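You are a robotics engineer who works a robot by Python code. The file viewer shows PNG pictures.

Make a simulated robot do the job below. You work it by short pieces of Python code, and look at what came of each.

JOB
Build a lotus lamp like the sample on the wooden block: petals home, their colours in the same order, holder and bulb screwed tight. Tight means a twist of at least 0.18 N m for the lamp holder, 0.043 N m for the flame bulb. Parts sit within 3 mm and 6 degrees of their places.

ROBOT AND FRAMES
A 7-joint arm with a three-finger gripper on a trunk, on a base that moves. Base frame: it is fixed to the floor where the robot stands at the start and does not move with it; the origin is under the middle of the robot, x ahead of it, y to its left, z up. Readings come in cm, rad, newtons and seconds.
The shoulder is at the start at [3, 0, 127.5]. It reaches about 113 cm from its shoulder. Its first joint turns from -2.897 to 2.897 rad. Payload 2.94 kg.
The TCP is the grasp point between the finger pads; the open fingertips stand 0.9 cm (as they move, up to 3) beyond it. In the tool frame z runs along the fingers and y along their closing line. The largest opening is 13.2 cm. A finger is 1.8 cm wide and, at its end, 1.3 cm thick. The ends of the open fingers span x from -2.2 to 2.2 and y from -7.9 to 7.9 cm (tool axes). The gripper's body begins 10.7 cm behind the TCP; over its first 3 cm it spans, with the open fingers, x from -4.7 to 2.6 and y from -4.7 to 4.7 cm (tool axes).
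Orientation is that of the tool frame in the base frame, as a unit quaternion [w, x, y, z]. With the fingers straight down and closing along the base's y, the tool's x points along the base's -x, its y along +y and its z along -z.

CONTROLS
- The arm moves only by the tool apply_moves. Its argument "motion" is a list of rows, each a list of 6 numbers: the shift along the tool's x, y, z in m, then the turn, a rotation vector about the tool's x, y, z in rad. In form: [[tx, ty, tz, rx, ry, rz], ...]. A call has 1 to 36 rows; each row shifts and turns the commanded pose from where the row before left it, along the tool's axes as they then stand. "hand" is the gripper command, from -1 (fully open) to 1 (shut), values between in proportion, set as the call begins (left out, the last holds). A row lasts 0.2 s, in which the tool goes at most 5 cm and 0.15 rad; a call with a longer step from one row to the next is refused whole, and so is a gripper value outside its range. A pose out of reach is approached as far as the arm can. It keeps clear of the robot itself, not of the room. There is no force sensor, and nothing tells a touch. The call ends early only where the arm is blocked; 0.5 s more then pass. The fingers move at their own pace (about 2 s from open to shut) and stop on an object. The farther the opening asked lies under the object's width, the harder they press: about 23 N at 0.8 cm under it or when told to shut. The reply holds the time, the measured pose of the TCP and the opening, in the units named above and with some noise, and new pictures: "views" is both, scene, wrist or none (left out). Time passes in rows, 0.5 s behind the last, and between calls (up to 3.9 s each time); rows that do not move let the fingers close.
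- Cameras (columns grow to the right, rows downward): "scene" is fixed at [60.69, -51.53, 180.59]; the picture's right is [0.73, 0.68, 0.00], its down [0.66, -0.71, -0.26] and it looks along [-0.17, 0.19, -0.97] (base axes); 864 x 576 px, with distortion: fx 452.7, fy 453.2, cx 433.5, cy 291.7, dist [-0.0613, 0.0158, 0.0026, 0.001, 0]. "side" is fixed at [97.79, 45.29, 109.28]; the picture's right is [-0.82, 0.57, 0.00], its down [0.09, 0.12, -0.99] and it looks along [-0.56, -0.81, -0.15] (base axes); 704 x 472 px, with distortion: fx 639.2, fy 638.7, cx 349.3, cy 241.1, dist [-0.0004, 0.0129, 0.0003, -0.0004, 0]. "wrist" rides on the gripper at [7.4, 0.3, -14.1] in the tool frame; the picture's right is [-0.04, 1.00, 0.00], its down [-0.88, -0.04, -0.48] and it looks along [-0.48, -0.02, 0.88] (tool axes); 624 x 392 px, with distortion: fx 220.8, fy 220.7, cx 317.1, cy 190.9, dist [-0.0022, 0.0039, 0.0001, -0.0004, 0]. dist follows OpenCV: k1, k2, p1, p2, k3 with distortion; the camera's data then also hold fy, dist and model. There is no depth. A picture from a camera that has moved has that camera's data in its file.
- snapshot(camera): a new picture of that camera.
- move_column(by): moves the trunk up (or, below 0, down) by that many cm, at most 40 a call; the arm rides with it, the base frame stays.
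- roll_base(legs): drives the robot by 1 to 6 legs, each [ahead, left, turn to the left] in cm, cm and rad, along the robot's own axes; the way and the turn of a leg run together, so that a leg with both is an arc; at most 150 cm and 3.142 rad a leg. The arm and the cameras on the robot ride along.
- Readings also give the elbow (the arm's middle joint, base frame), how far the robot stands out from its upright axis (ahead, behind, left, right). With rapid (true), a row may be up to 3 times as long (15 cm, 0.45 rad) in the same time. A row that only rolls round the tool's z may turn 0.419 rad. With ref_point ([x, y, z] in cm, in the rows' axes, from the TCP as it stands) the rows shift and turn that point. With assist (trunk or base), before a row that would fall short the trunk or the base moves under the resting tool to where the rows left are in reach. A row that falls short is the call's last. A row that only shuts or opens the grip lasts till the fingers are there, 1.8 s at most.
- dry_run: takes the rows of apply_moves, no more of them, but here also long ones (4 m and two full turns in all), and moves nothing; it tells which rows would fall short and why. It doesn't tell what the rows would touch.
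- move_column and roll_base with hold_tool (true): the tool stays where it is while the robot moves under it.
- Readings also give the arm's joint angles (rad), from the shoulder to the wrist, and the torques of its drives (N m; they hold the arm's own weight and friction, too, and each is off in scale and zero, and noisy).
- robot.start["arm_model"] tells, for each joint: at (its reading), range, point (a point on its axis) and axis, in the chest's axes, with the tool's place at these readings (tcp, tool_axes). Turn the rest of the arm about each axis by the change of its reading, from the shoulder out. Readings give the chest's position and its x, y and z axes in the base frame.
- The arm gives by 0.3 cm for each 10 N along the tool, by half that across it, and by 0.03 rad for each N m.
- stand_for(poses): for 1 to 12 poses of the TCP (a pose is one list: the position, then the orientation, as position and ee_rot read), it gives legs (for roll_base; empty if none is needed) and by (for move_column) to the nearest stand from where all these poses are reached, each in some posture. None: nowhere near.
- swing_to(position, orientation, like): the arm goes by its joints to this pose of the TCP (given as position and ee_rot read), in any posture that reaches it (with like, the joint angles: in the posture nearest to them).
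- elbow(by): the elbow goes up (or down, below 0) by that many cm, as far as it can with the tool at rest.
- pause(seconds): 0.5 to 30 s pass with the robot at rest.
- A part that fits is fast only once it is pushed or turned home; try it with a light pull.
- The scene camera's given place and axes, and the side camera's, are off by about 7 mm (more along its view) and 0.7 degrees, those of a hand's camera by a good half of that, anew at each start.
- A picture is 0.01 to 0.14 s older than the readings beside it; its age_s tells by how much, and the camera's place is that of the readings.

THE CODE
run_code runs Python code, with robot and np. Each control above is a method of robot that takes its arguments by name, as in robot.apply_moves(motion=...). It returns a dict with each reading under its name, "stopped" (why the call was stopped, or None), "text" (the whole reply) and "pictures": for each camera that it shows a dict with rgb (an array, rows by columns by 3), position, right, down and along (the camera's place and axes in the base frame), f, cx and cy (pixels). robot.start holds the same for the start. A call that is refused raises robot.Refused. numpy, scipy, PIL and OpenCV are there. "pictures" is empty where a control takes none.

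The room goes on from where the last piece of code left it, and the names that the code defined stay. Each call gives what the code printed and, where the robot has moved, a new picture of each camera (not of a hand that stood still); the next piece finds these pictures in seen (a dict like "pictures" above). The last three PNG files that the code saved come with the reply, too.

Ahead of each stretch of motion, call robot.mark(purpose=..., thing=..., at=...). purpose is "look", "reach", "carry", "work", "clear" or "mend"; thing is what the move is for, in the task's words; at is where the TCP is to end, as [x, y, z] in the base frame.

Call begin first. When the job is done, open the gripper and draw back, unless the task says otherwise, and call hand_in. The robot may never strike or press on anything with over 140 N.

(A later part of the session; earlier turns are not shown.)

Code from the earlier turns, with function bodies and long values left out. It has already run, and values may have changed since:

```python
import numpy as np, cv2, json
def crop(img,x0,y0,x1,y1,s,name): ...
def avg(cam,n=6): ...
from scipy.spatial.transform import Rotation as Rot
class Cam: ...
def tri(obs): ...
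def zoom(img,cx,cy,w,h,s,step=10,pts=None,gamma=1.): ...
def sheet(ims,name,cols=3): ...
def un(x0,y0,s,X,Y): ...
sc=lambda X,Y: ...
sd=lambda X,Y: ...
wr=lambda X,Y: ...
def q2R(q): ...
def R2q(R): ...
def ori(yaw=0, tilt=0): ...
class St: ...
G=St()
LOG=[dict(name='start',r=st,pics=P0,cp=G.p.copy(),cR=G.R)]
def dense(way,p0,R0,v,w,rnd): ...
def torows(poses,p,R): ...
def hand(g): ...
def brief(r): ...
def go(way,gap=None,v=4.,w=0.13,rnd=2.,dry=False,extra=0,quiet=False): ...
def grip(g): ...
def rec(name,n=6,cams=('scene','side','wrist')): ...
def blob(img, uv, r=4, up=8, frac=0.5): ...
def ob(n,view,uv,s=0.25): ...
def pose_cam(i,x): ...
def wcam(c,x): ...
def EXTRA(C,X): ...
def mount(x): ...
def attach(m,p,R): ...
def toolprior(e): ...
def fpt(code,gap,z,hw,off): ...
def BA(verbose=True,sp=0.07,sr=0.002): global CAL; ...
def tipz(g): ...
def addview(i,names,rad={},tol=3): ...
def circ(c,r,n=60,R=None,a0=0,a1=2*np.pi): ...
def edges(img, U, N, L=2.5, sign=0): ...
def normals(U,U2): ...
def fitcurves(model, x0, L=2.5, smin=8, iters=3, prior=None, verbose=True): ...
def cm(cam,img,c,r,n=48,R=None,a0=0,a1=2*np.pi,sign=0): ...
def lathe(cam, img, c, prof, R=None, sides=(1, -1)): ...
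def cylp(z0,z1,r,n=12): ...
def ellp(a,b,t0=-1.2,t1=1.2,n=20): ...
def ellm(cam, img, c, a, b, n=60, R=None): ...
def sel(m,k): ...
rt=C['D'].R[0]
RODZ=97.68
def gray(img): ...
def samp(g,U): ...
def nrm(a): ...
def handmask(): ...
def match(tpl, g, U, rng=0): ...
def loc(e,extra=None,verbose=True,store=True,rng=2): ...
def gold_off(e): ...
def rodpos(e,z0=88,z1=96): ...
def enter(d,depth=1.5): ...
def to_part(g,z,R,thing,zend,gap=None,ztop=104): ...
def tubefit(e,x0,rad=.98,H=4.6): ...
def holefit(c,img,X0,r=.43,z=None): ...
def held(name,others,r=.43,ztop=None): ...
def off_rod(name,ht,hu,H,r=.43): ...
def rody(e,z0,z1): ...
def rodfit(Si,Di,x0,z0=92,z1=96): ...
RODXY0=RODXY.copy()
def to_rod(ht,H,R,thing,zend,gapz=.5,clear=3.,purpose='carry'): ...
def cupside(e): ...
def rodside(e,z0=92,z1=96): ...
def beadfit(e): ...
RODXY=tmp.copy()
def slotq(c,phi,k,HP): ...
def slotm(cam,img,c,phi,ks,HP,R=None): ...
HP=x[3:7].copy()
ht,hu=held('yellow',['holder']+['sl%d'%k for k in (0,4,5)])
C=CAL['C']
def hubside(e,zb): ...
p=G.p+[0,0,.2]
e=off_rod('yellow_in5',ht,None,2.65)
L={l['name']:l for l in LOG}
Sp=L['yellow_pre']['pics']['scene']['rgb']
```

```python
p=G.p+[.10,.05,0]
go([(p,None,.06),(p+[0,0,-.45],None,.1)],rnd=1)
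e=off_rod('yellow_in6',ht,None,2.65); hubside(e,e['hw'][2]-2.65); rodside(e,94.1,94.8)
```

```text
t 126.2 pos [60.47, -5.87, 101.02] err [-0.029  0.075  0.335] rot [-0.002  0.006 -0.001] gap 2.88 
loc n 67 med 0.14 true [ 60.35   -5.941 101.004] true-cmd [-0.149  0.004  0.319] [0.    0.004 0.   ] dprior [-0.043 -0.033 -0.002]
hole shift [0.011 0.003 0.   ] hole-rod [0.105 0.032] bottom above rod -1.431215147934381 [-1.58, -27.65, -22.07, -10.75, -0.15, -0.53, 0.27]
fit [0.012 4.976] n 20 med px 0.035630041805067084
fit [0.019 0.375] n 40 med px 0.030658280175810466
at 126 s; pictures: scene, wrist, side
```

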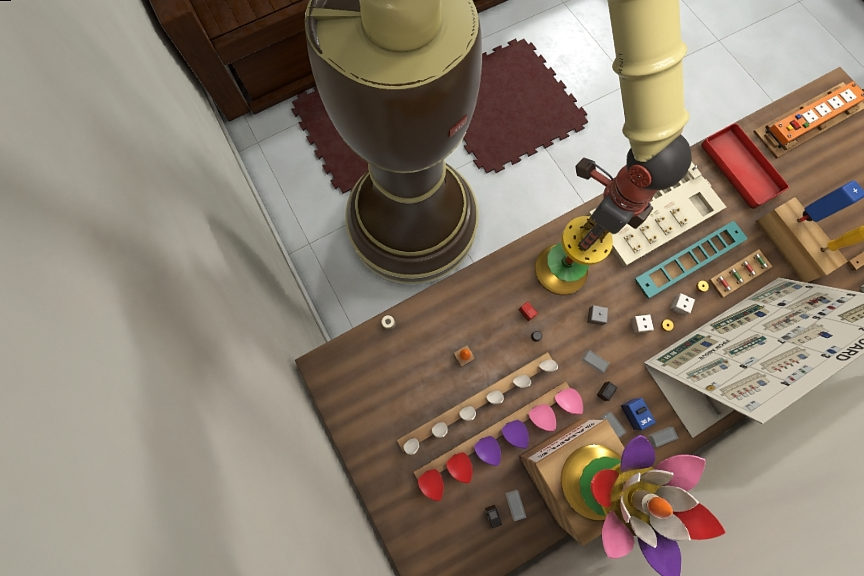

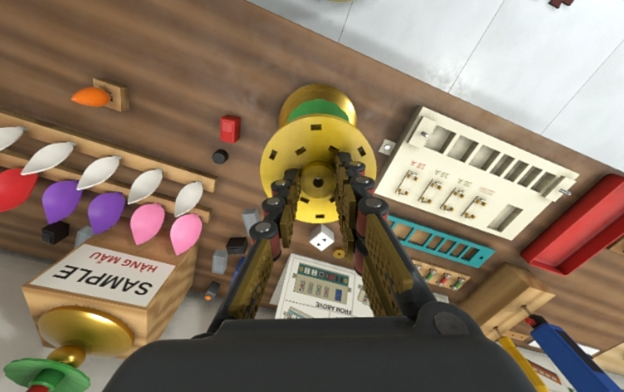

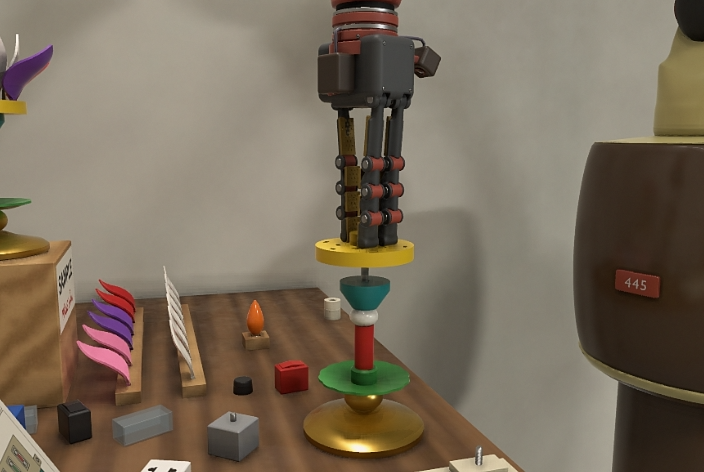

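```python
p=G.p+[-.03,0,0]
go([(p+[0,0,-2.2],None,.5)],rnd=1)
e=off_rod('yellow_low',ht,None,2.65)
assert e['T'][0][2]<98.85
robot.mark(purpose='clear',thing='yellow hub',at=[p[0],p[1],103])
grip(4.3)
e=rec('yellow_free',8); loc(e)
g=CAL['X']['holder']; to_part(g,85.5,ori(5),'lamp holder',82,ztop=103)
e=rec('holder_pre',10); Wi=e['pics']['wrist']['rgb']; e['T']=toolprior(e); e['cam']=attach(CAL['C']['M'],*e['T'])
h=holefit(e['cam'],Wi,g,.62); print(h,g,e['T'][0], 'in tool',e['T'][1].inv().apply(h-e['T'][0]))
sheet([zoom(Wi,317,165,70,70,10),zoom(e['pics']['side']['rgb'],365,290,140,140,5)],'a.png')
```

```text
t 127.7 pos [60.33, -5.9, 98.78] err [-0.139  0.045  0.295] rot [-0.002  0.004 -0.001] gap 2.88 
loc n 64 med 0.16 true [60.31  -5.933 98.707] true-cmd [-0.159  0.012  0.222] [ 0.     0.005 -0.   ] dprior [-0.062 -0.072  0.002]
hole shift [-0.198 -0.045  0.   ] hole-rod [-0.147 -0.008] bottom above rod -3.7278825105429974 [-0.12, -27.61, -21.31, -9.82, -0.26, -0.46, 0.28]
t 128.7 pos [60.27, -5.81, 98.73] err [-0.199  0.135  0.245] rot [-0.     0.004 -0.001] gap 4.33 
loc n 64 med 0.15 true [60.383 -5.979 98.626] true-cmd [-0.087 -0.035  0.141] [-0.     0.004 -0.   ] dprior [ 0.041 -0.142 -0.067]
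t 133.2 pos [39.46, -43.85, 85.49] err [-0.115 -0.015  0.06 ] rot [-0.002  0.004 -0.001] gap 4.33 
[ 39.342 -43.77   80.861] [ 39.445 -43.715  80.861] [ 39.48  -43.834  85.495] in tool [0.116 0.063 4.634]
at 133 s; pictures: scene, wrist, side, a.png
```

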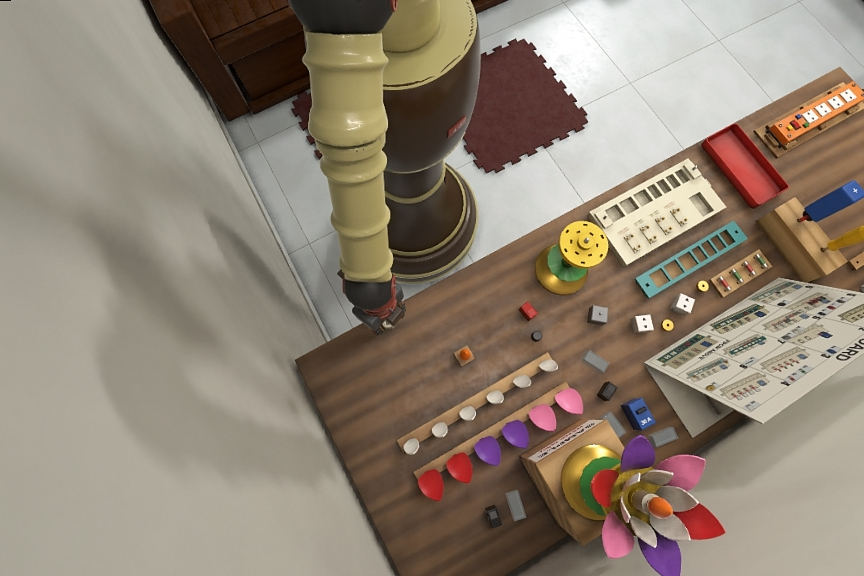

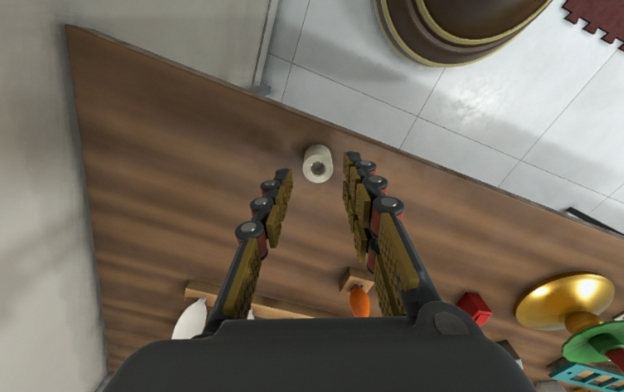

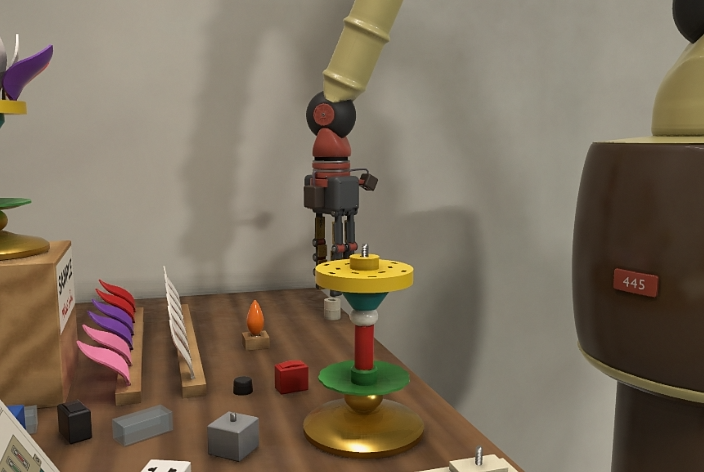

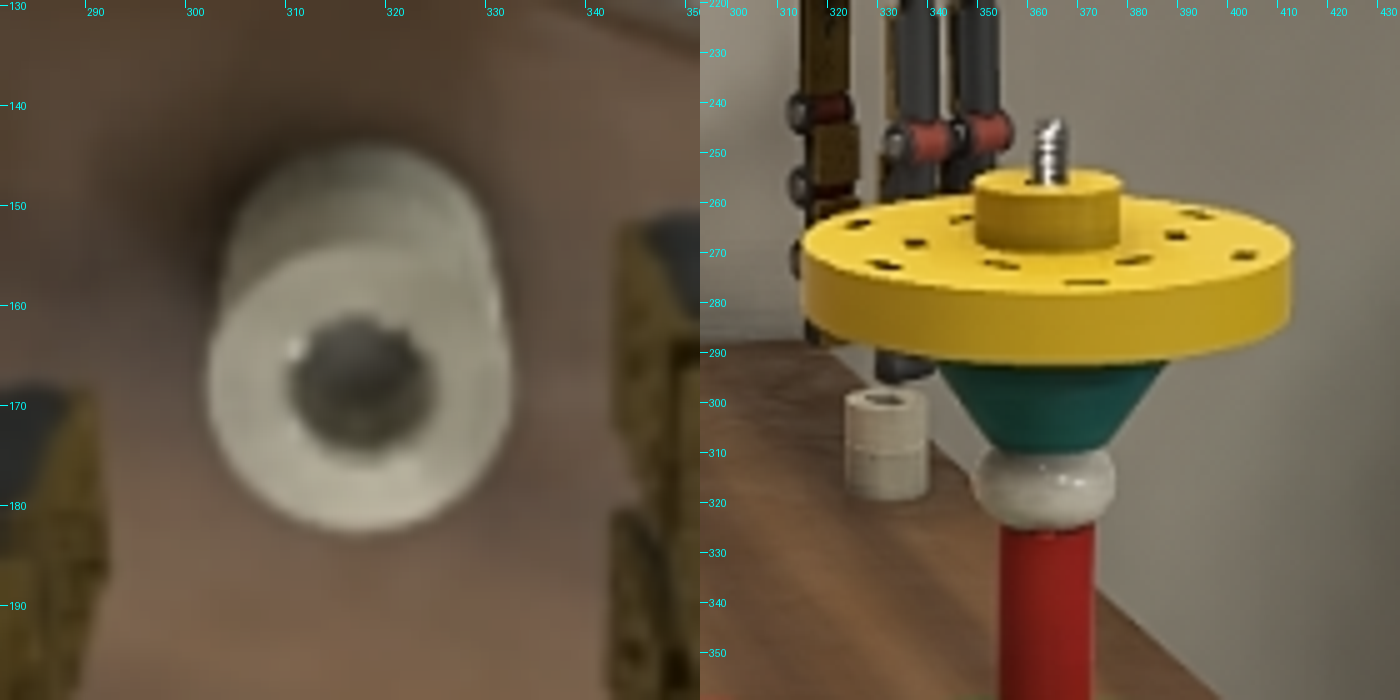

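```python
go([(np.r_[G.p[:2]+[-.14,-.02],81.6],None,1.2)])
grip(1.9)
e=rec('holder_grip',10); Wi=e['pics']['wrist']['rgb']; e['T']=toolprior(e); c=e['cam']=attach(CAL['C']['M'],*e['T'])
x=fitcurves(lambda x:[cm(c,Wi,[x[0],x[1],x[2]],1.41,48),cm(c,Wi,[x[0],x[1],x[2]-3.2],1.41,24,a0=np.pi-1.0,a1=np.pi+1.2)],[e['T'][0][0],e['T'][0][1],80.9],smin=2)
x2=fitcurves(lambda x:[cm(c,Wi,[x[0],x[1],80.9],x[2],48)],[x[0],x[1],1.41],smin=2)
ht=e['T'][1].inv().apply(np.r_[x2[:2],80.9]-e['T'][0]); print(ht,e['T'][0])
sheet([zoom(Wi,317,175,70,70,10,pts=[c.proj(circ([*x2[:2],z],x2[2])) for z in(80.9,77.7)],gamma=.7),zoom(e['pics']['side']['rgb'],332,305,50,50,14)],'a.png')
print(G.last['joint angles'],G.last['text'])
```

```text
t 134.6 pos [39.43, -43.64, 81.79] err [-0.005  0.215  0.19 ] rot [-0.002  0.004 -0.001] gap 4.33 
t 136.2 pos [39.41, -43.89, 81.78] err [-0.025 -0.035  0.18 ] rot [ 0.006 -0.002 -0.003] gap 2.72 
fit [ 39.514 -43.826  80.625] n 70 med px 0.11814612504918856
fit [ 39.368 -43.826   1.387] n 46 med px 0.12460150876263017
[0.05  0.07  0.848] [ 39.423 -43.888  81.748]
[0.88, 0.702, 0.641, 1.417, -0.002, 0.375, -0.967] time: 136.2
position: [39.41, -43.89, 81.78]
ee_rot: [0.001, -0.045, 0.999, -0.003]
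finger_gap: 2.72
joint angles: [0.88, 0.702, 0.641, 1.417, -0.002, 0.375, -0.967]
joint torques: [-0.32, -29.2, -19.63, -7.18, -0.28, 0.26, 0.31]
elbow: [26.44, -28.49, 145.69]
joints allow a turn about the tool's z of: [3.84, -1.92]
trunk travel left (down, up): [-34.1, 19.9]
robot x, y, heading: [0.35, -0.09, -0.002]
stands out: [45.8, 27.0, 27.0, 50.3]
chest position: [0.43, -0.43, 127.63]
chest axes: [[1.0, 0.0, -0.0038], [0.0, 1.0, 0.003], [0.0038, -0.003, 1.0]]
at 136 s; pictures: scene, wrist, side, a.png
```

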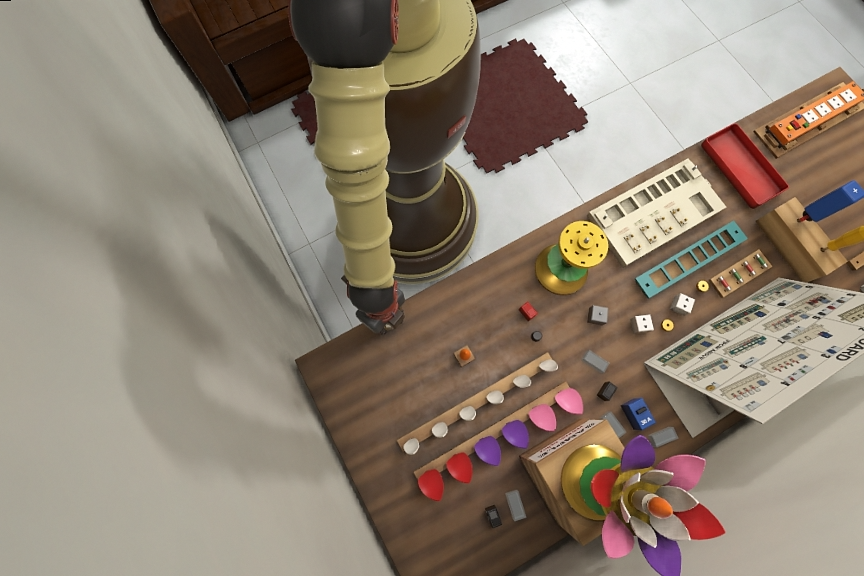

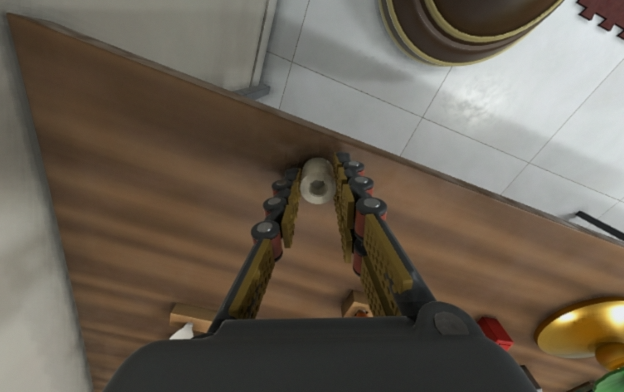

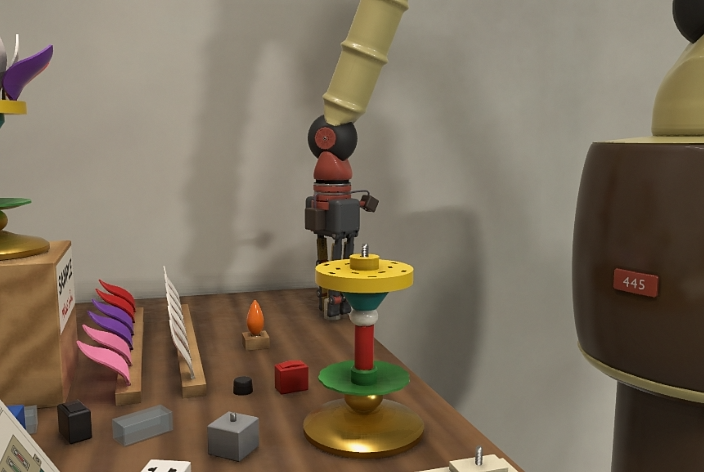

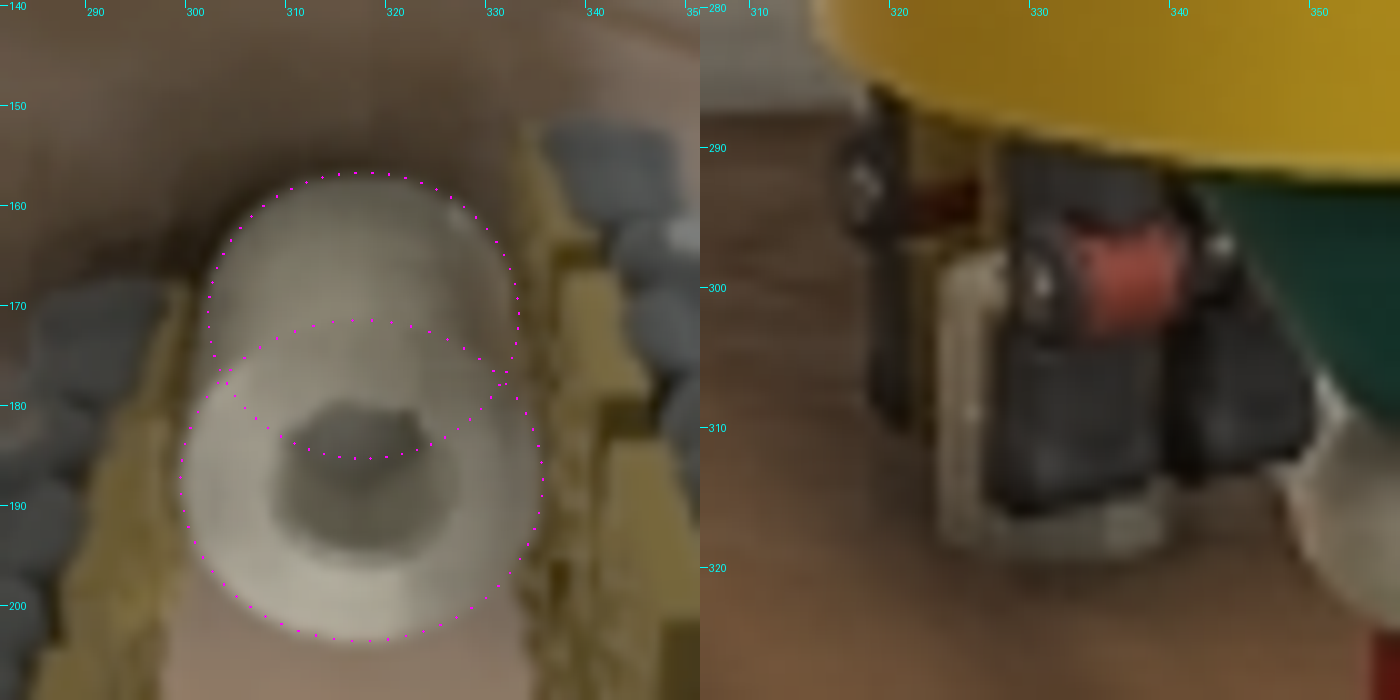

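```python
C=CAL['C']; Sp=L['yellow_pre']['pics']['scene']['rgb']; e0=LOG[-1]
def hubfixed(e,x0,ksS=range(12),ksD=range(12),verbose=True):
    Si=e['pics']['scene']['rgb']; Di=e['pics']['side']['rgb']
    def mod(x):
        c=np.array(x[:3]); m=[cm(C['D'],Di,c,4.99,60,a0=-.9,a1=2.8)]
        if len(ksS): m+=[slotm(C['S'],Si,c,x[3],ksS,HP),cm(C['S'],Si,c,4.99,60,a0=-.6,a1=4.2)]
        return m
    return fitcurves(mod,x0,L=2,smin=4,verbose=verbose)
HUB=hubfixed(e0,[*RODXY,95.35,.09])
ht=np.array([.03,.07,.87]); Rp=ori(158)
RODW=RODXY+[.05,.02]
tgt=np.r_[RODW,RODZ+3.2+.45]-Rp.apply(ht)-np.array([-.09,.1,.1]); p=G.p.copy()
way=[([p[0],p[1],89],ori(15)),([50,-25,103],ori(80)),([tgt[0]-2,tgt[1]-4,105],ori(140)),([tgt[0],tgt[1],105],Rp),(tgt,None,1.2)]
go(way,dry=True)
robot.mark(purpose='carry',thing='lamp holder',at=[tgt[0],tgt[1],101.7])
r=go(way); print(r['joint angles'])
e=rec('holder_hover',10); loc(e)
sheet([zoom(e['pics']['wrist']['rgb'],317,170,140,140,5),zoom(e['pics']['side']['rgb'],365,240,70,70,10)],'a.png')
```

```text
fit [60.35  -5.898 95.245  0.076] n 237 med px 0.12016384932949864
26 every row is in reach
t 142.4 pos [60.26, -5.86, 102.26] err [-0.17   0.031  0.16 ] rot [ 0.002  0.002 -0.002] gap 2.72 
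[0.105, 0.365, 0.534, 1.574, 0.003, 0.663, -2.866]
loc n 49 med 0.21 true [ 60.376  -5.841 102.123] true-cmd [-0.054  0.05   0.023] [-0.001  0.001 -0.002] dprior [ 0.116 -0.043 -0.04 ]
at 142 s; pictures: scene, wrist, side, a.png
```

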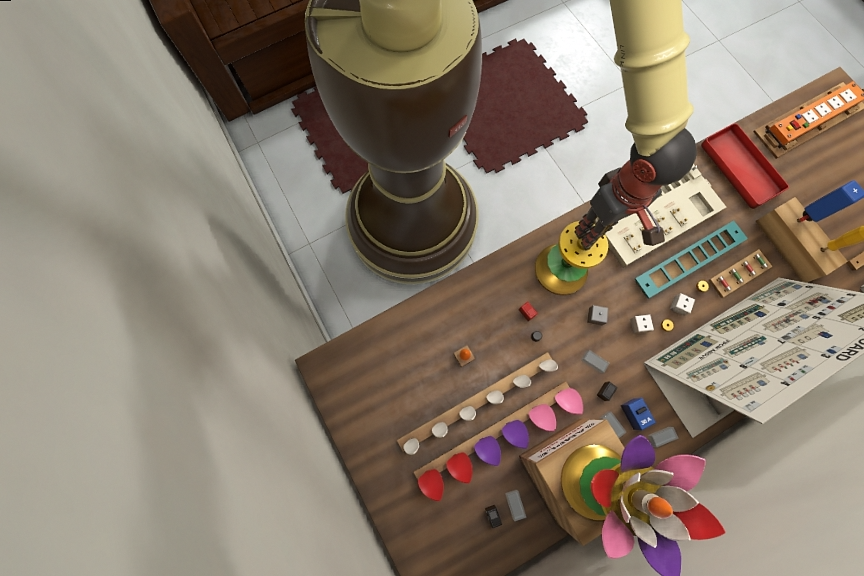

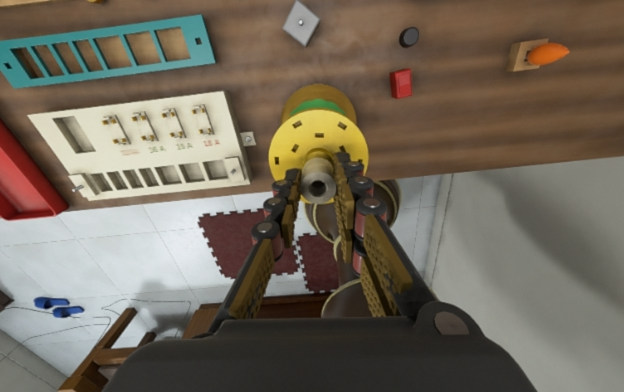

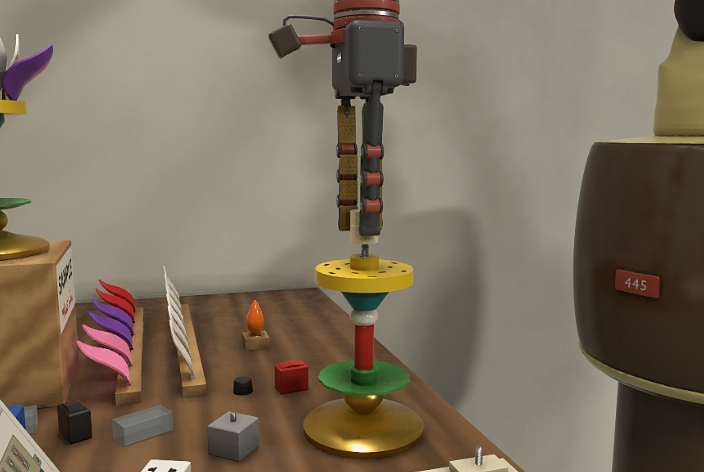

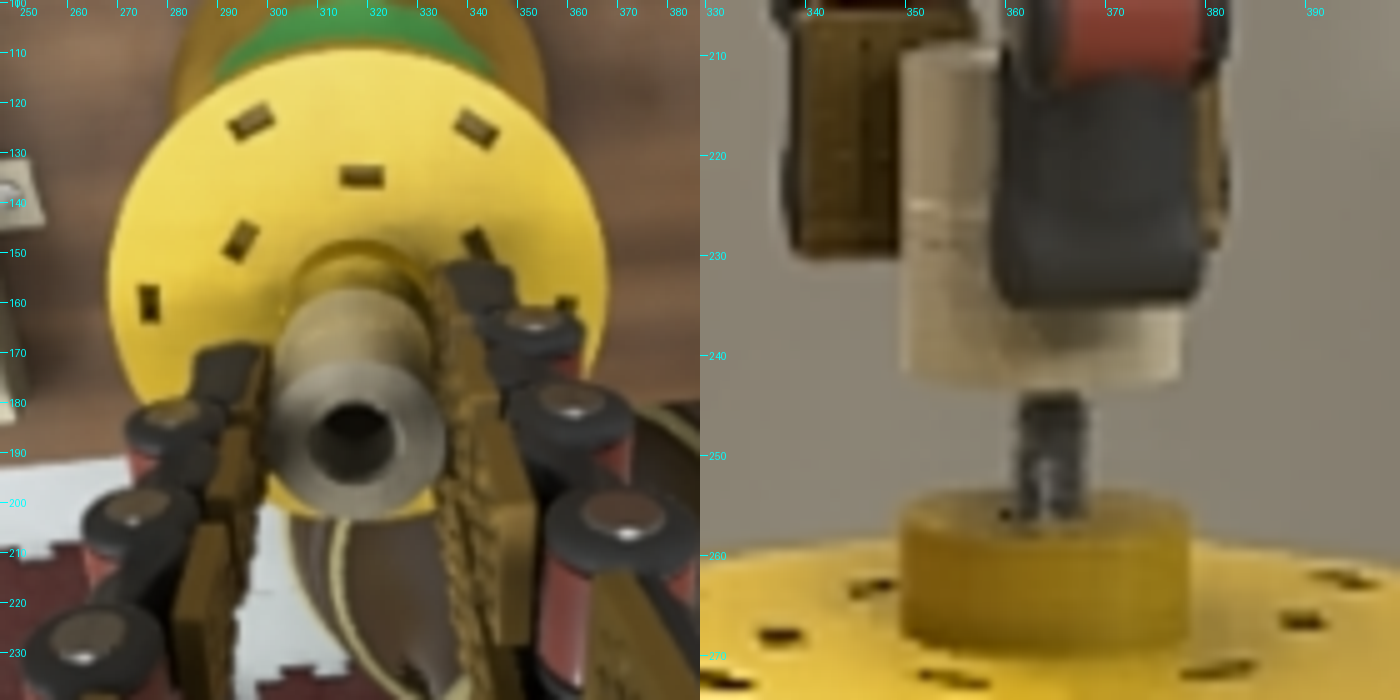

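```python
def holderfit(e,x0):
    c=e['cam']; Wi=e['pics']['wrist']['rgb']; Di=e['pics']['side']['rgb']
    xh=fitcurves(lambda x:[slotm(c,Wi,[x[0],x[1],HUB[2]],x[2],[0,10,11,9,8],HP),cm(c,Wi,[x[0],x[1],HUB[2]],4.99,50,a0=-1.7,a1=1.0)],[HUB[0],HUB[1],HUB[3]],smin=4)
    def mod(x):
        b=np.array(x[:3]); t=b+[0,0,3.22]
        return [cm(c,Wi,t,1.39,48),cm(c,Wi,b,1.39,24,a0=-1.4,a1=.6),lathe(C['D'],Di,b,cylp(.1,.6,1.4,8)),lathe(C['D'],Di,b,cylp(.7,3,1.4,16),sides=(-1,)),cm(C['D'],Di,b,1.39,12,a0=0,a1=1.9),cm(C['D'],Di,t,1.39,8,a0=-1.5,a1=-.7)]
    x=fitcurves(mod,x0,smin=3,L=3); print('holder-hub',x[:2]-xh[:2],'z',x[2])
    print('wrist only',fitcurves(lambda y:mod([y[0],y[1],x[2]])[:2],x[:2],smin=3,verbose=False)-xh[:2])
    xs=fitcurves(lambda y:mod(np.array(x)+rt*y[0])[2:4],[0],smin=3,verbose=False); 
    xr=fitcurves(lambda y:[lathe(C['D'],Di,np.r_[x[:2],0]+rt*y[0],cylp(96.6,97.5,y[1],12))],[0,.35],smin=3,verbose=False)
    xb=fitcurves(lambda y:[lathe(C['D'],Di,np.r_[x[:2],0]+rt*y[0],cylp(95.4,96.2,y[1],12))],[0,1.5],smin=3,verbose=False); print('side holder',xs,'thread',xr,'boss',xb)
    return x,mod(x)
x,m=holderfit(e,[60.38,-5.9,97.95])
sheet([zoom(e['pics']['wrist']['rgb'],317,175,70,70,10,pts=[k[1] for k in m[:2]]),zoom(e['pics']['side']['rgb'],365,240,70,70,10,pts=[k[1] for k in m[2:]])],'a.png')
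```

```text
fit [60.277 -5.925  0.071] n 96 med px 0.11976421520040931
fit [60.352 -5.913 97.96 ] n 121 med px 0.13321925737170093
holder-hub [0.074 0.013] z 97.96000001673141
wrist only [0.067 0.02 ]
side holder [-0.055] thread [0.089 0.339] boss [0.035 1.478]
at 142 s; pictures: a.png
```

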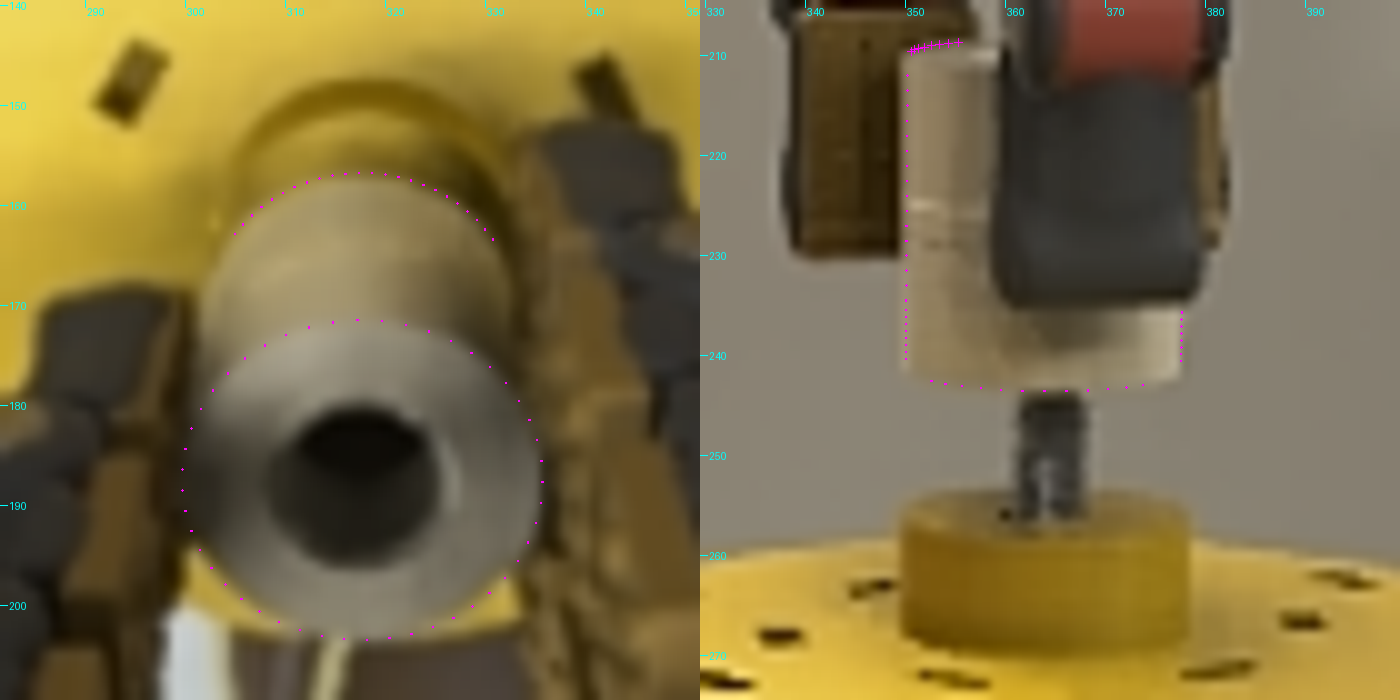

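```python
p=G.p+[-.11,-.01,0]
go([(p+[0,0,-.05],None,.08),(p+[0,0,-.75],None,.15)],rnd=1)
e=rec('holder_on',10); loc(e); print(G.last['joint torques'],LOG[-2]['r']['joint torques'])
x,m=holderfit(e,[60.28,-5.9,e['T'][0][2]-4.16])
sheet([zoom(e['pics']['wrist']['rgb'],317,175,70,70,10,pts=[k[1] for k in m[:2]]),zoom(e['pics']['side']['rgb'],365,240,70,70,10,pts=[k[1] for k in m[2:]])],'a.png')
```

```text
t 144.3 pos [60.19, -5.81, 101.44] err [-0.13   0.091  0.09 ] rot [ 0.002 -0.    -0.002] gap 2.72 
loc n 47 med 0.23 true [ 60.27   -5.919 101.512] true-cmd [-0.05  -0.018  0.162] [-0.001  0.001 -0.002] dprior [ 0.087 -0.118  0.092]
[-0.52, -27.66, -21.04, -10.61, -0.25, 0.16, 0.29] [0.17, -27.58, -21.6, -9.6, -0.2, 0.14, 0.38]
fit [60.278 -5.929  0.074] n 93 med px 0.12132740203907647
fit [60.227 -5.976 97.321] n 122 med px 0.24309806706791992
holder-hub [-0.051 -0.047] z 97.3209213774949
wrist only [-0.049 -0.047]
side holder [-0.039] thread [0.013 0.332] boss [-0.028  1.478]
at 144 s; pictures: scene, wrist, side, a.png
```

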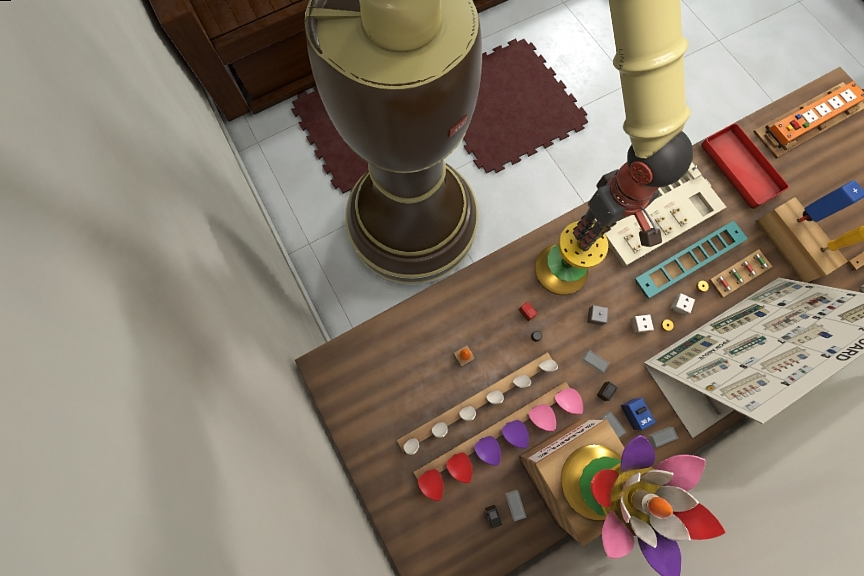

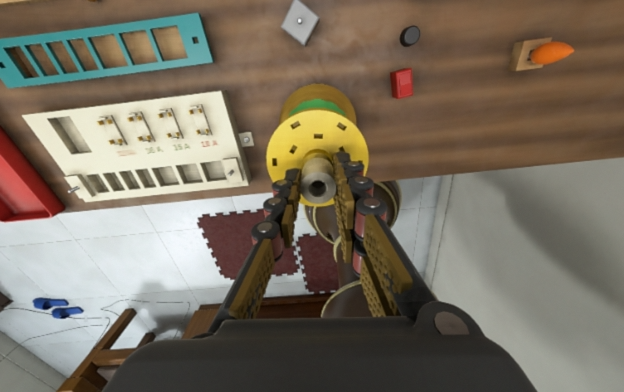

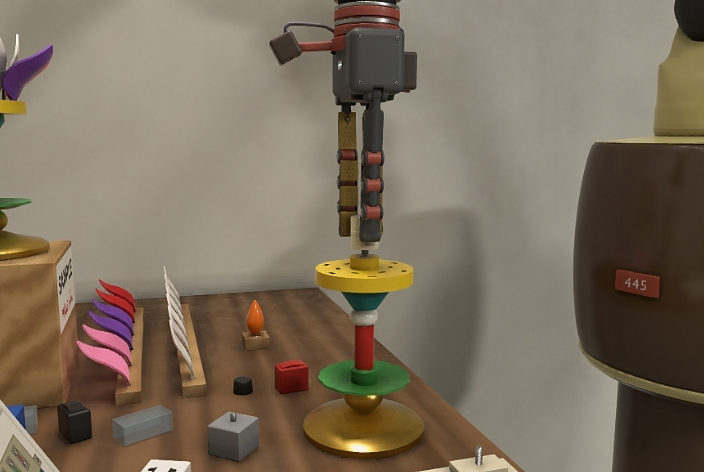

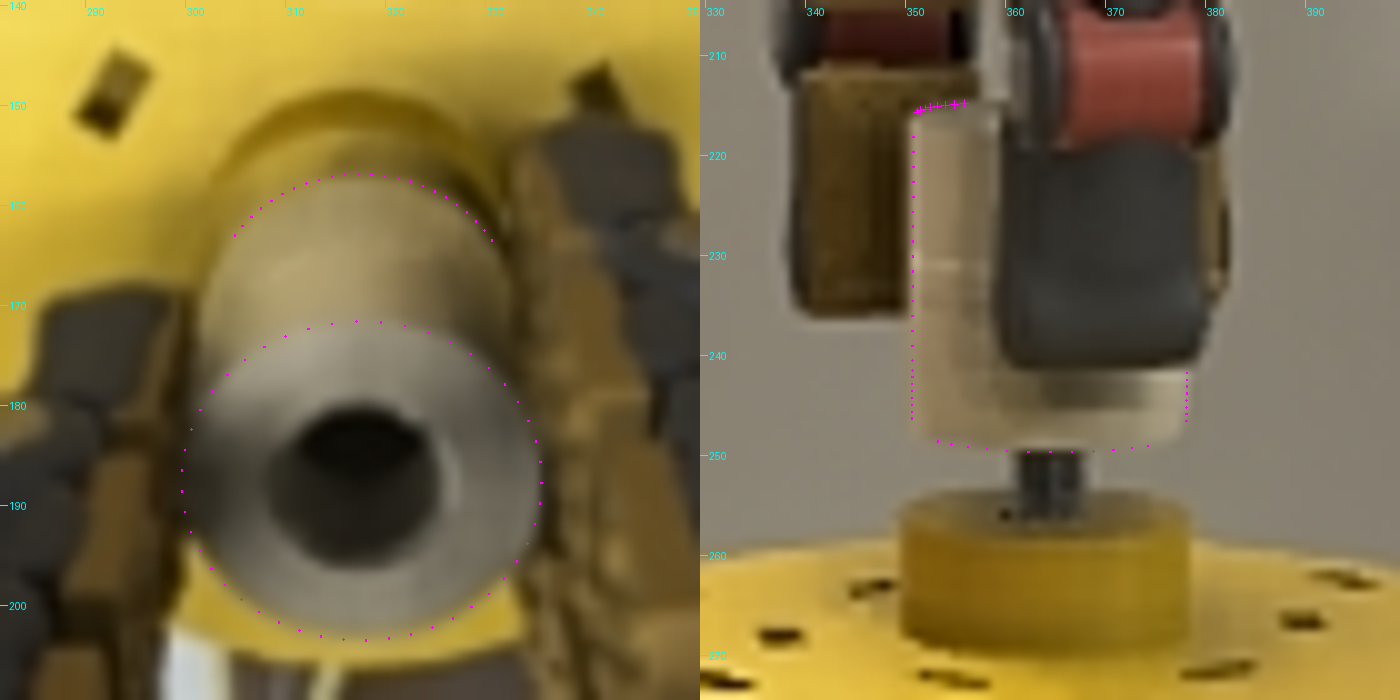

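```python
robot.mark(purpose='work',thing='lamp holder',at=[G.p[0],G.p[1],100.6])
go([(G.p+[.02,.04,-.45],None,.15)],rnd=1)
e=rec('holder_on2',10); loc(e); print(G.last['joint torques'])
x,m=holderfit(e,[60.27,-5.93,e['T'][0][2]-4.16])
```

```text
t 145.3 pos [60.19, -5.78, 101.19] err [-0.15   0.081  0.29 ] rot [ 0.002 -0.    -0.002] gap 2.72 
loc n 48 med 0.2 true [ 60.263  -5.867 101.149] true-cmd [-0.077 -0.006  0.249] [-0.001  0.002 -0.002] dprior [ 0.05  -0.087  0.049]
[-0.09, -26.4, -20.92, -10.03, -0.4, 0.02, 0.32]
fit [60.273 -5.924  0.072] n 93 med px 0.1227492941182719
fit [60.222 -5.926 96.956] n 119 med px 0.14395818001903912
holder-hub [-0.052 -0.002] z 96.95570155350435
wrist only [-0.05  -0.002]
side holder [0.] thread [-0.109  0.314] boss [-0.059  1.47 ]
at 145 s; pictures: scene, wrist, side
```

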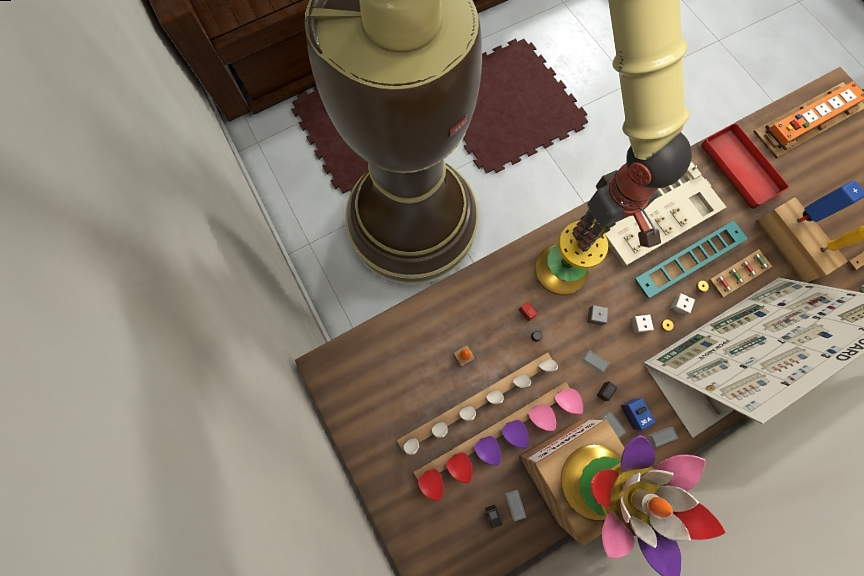

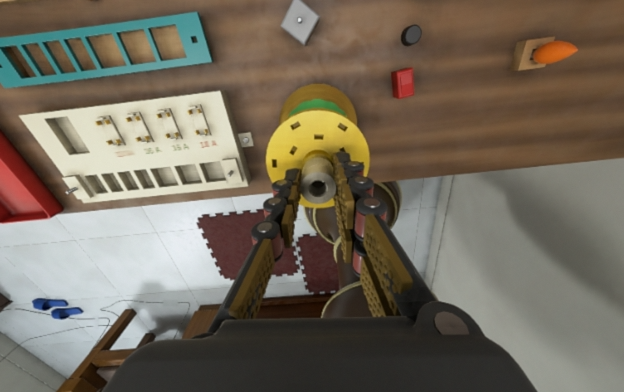

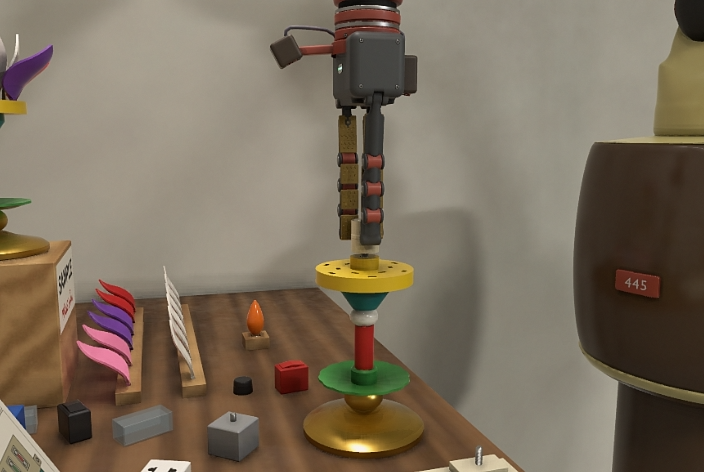

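```python
G.yaw=158.
def screw(dyaw,dz,ht,step=0.14,shift=(0,0),gap=None):
    n=int(np.ceil(abs(np.radians(dyaw))/step)); a=G.p+G.R.apply(ht); poses=[]
    for k in range(1,n+1):
        R=Rot.from_euler('z',dyaw*k/n,degrees=True)*G.R; poses.append((a+np.r_[shift,dz]*k/n-R.apply(ht),R))
    rows=torows(poses,G.p,G.R)
    for i in range(0,n,36):
        r=robot.apply_moves(motion=rows[i:i+36],**({'hand':hand(gap)} if gap is not None and i==0 else {})); G.last=r; G.p,G.R=poses[min(i+35,n-1)]
        if r['stopped']: print(r['text']); break
    G.yaw+=dyaw; brief(r); print('yaw',G.yaw,'q7',r['joint angles'][6],'tq',r['joint torques']); return r
def state(name):
    e=rec(name,6); loc(e); c=e['cam']; Wi=e['pics']['wrist']['rgb']; global HUB
    # slots that face the hand camera
    d=c.C[:2]-HUB[:2]; az=np.arctan2(d[1],d[0]); ks=[k for k in range(12) if abs((HUB[3]+k*np.pi/6-az+np.pi)%(2*np.pi)-np.pi)<(1.2 if k%2==0 else .8)]
    best=None
    for dp in np.arange(-.5,.51,.05):
        m=slotm(c,Wi,[HUB[0]-.06,HUB[1]-.02,HUB[2]],HUB[3]+dp,ks,HP); U=np.array([c.proj(slotq([HUB[0]-.06,HUB[1]-.02,HUB[2]],HUB[3]+dp,k,HP)[0]) for k in ks])
        s=samp(gray(Wi),U).mean()
        if best is None or s<best[0]: best=(s,dp)
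    xh=fitcurves(lambda x:[slotm(c,Wi,[x[0],x[1],HUB[2]],x[2],ks,HP),cm(c,Wi,[x[0],x[1],HUB[2]],4.99,50,a0=az-1.3,a1=az+1.3)],[HUB[0]-.06,HUB[1]-.02,HUB[3]+best[1]],smin=4,verbose=False)
    print('hub',xh,'turned deg',np.degrees(xh[2]-HUB[3]).round(1),'axis-hub',(e['T'][0]+e['T'][1].apply(ht))[:2]-xh[:2]); HUB[3]=xh[2]; e['hub']=xh
    sheet([zoom(Wi,317,170,140,140,5),zoom(e['pics']['side']['rgb'],365,250,116,116,6)],'a.png'); return e
ht=np.array([.03,.07,.97])
screw(-165,-.3,ht)
e=state('screw1')
```

```text
t 149.9 pos [60.3, -5.97, 101.17] err [-0.063  0.04   0.57 ] rot [-0.002  0.    -0.004] gap 2.72 
yaw -7.0 q7 0.012 tq [-0.38, -25.34, -19.89, -11.28, -0.52, -1.01, 0.22]
loc n 62 med 0.17 true [ 60.249  -5.889 101.13 ] true-cmd [-0.114  0.121  0.53 ] [-0.003  0.005  0.023] dprior [-0.048  0.039 -0.071]
hub [60.318 -5.844  0.074] turned deg -0.1 axis-hub [-0.097  0.025]
at 150 s; pictures: scene, wrist, side, a.png
```

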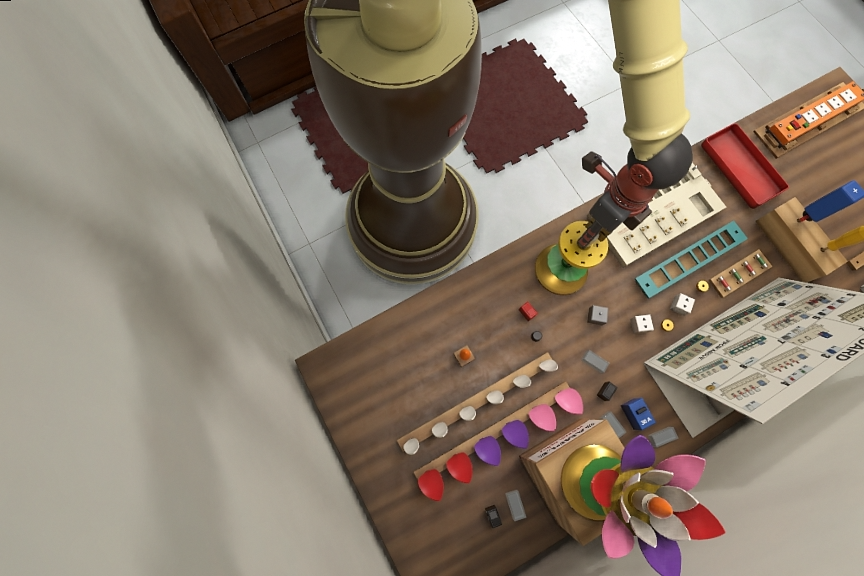

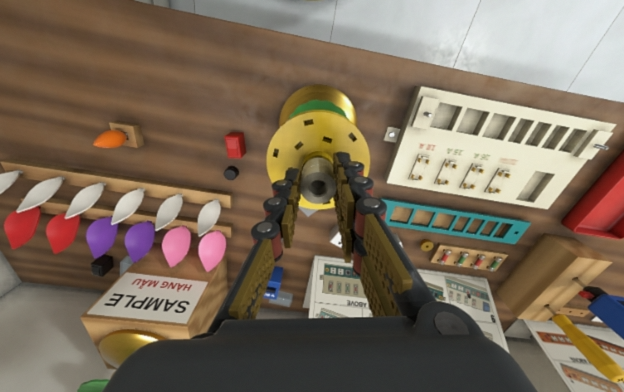

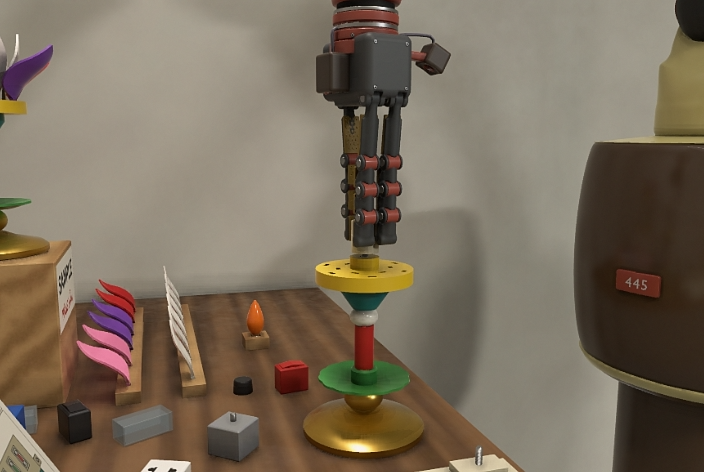

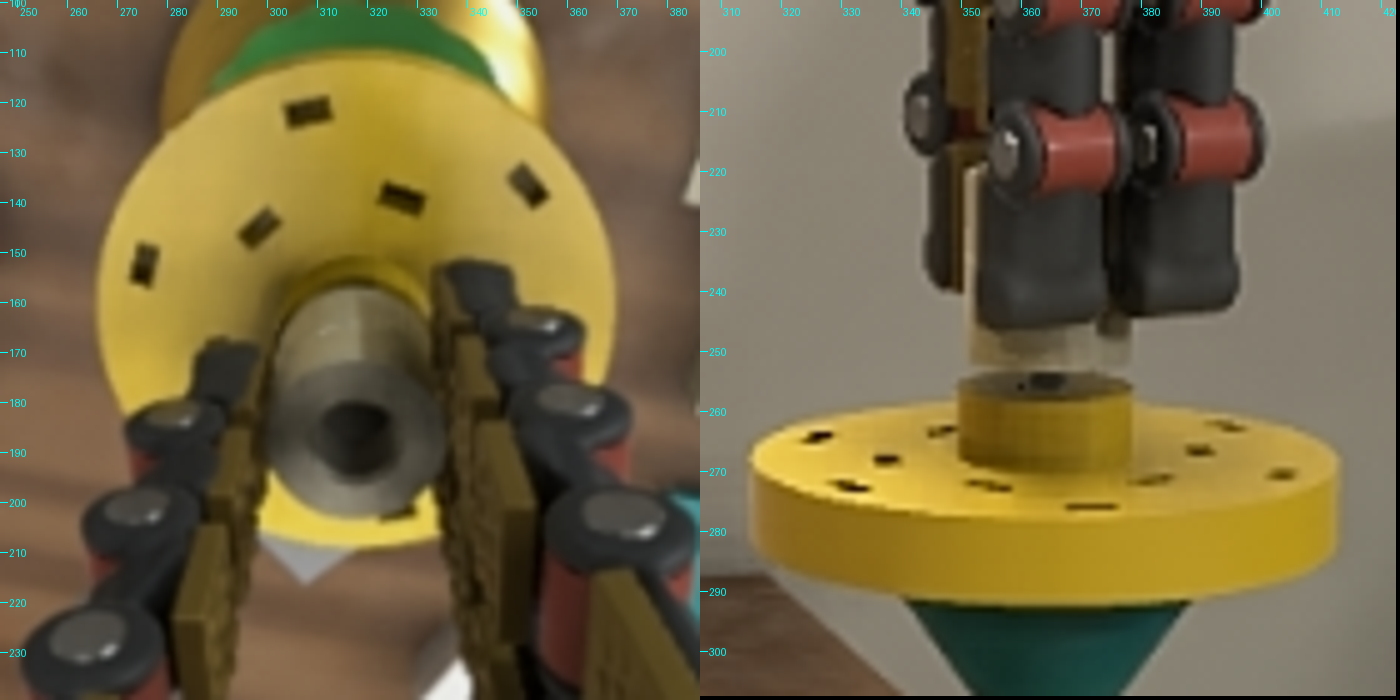

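```python
screw(-160,-.08,ht,shift=(.04,0))
e=state('screw2')
```

```text
t 154.3 pos [60.14, -5.9, 101.19] err [-0.196 -0.025  0.67 ] rot [ 0.002 -0.004 -0.004] gap 2.72 
yaw -167.0 q7 2.805 tq [-0.27, -24.75, -20.34, -10.16, -0.63, -1.17, 0.35]
loc n 25 med 0.29 true [ 60.282  -5.871 101.061] true-cmd [-0.055  0.005  0.541] [-0.003  0.004  0.007] dprior [ 0.148 -0.057 -0.15 ]
hub [60.305 -5.95   0.071] turned deg -0.2 axis-hub [0.019 0.015]
at 154 s; pictures: scene, wrist, side, a.png
```

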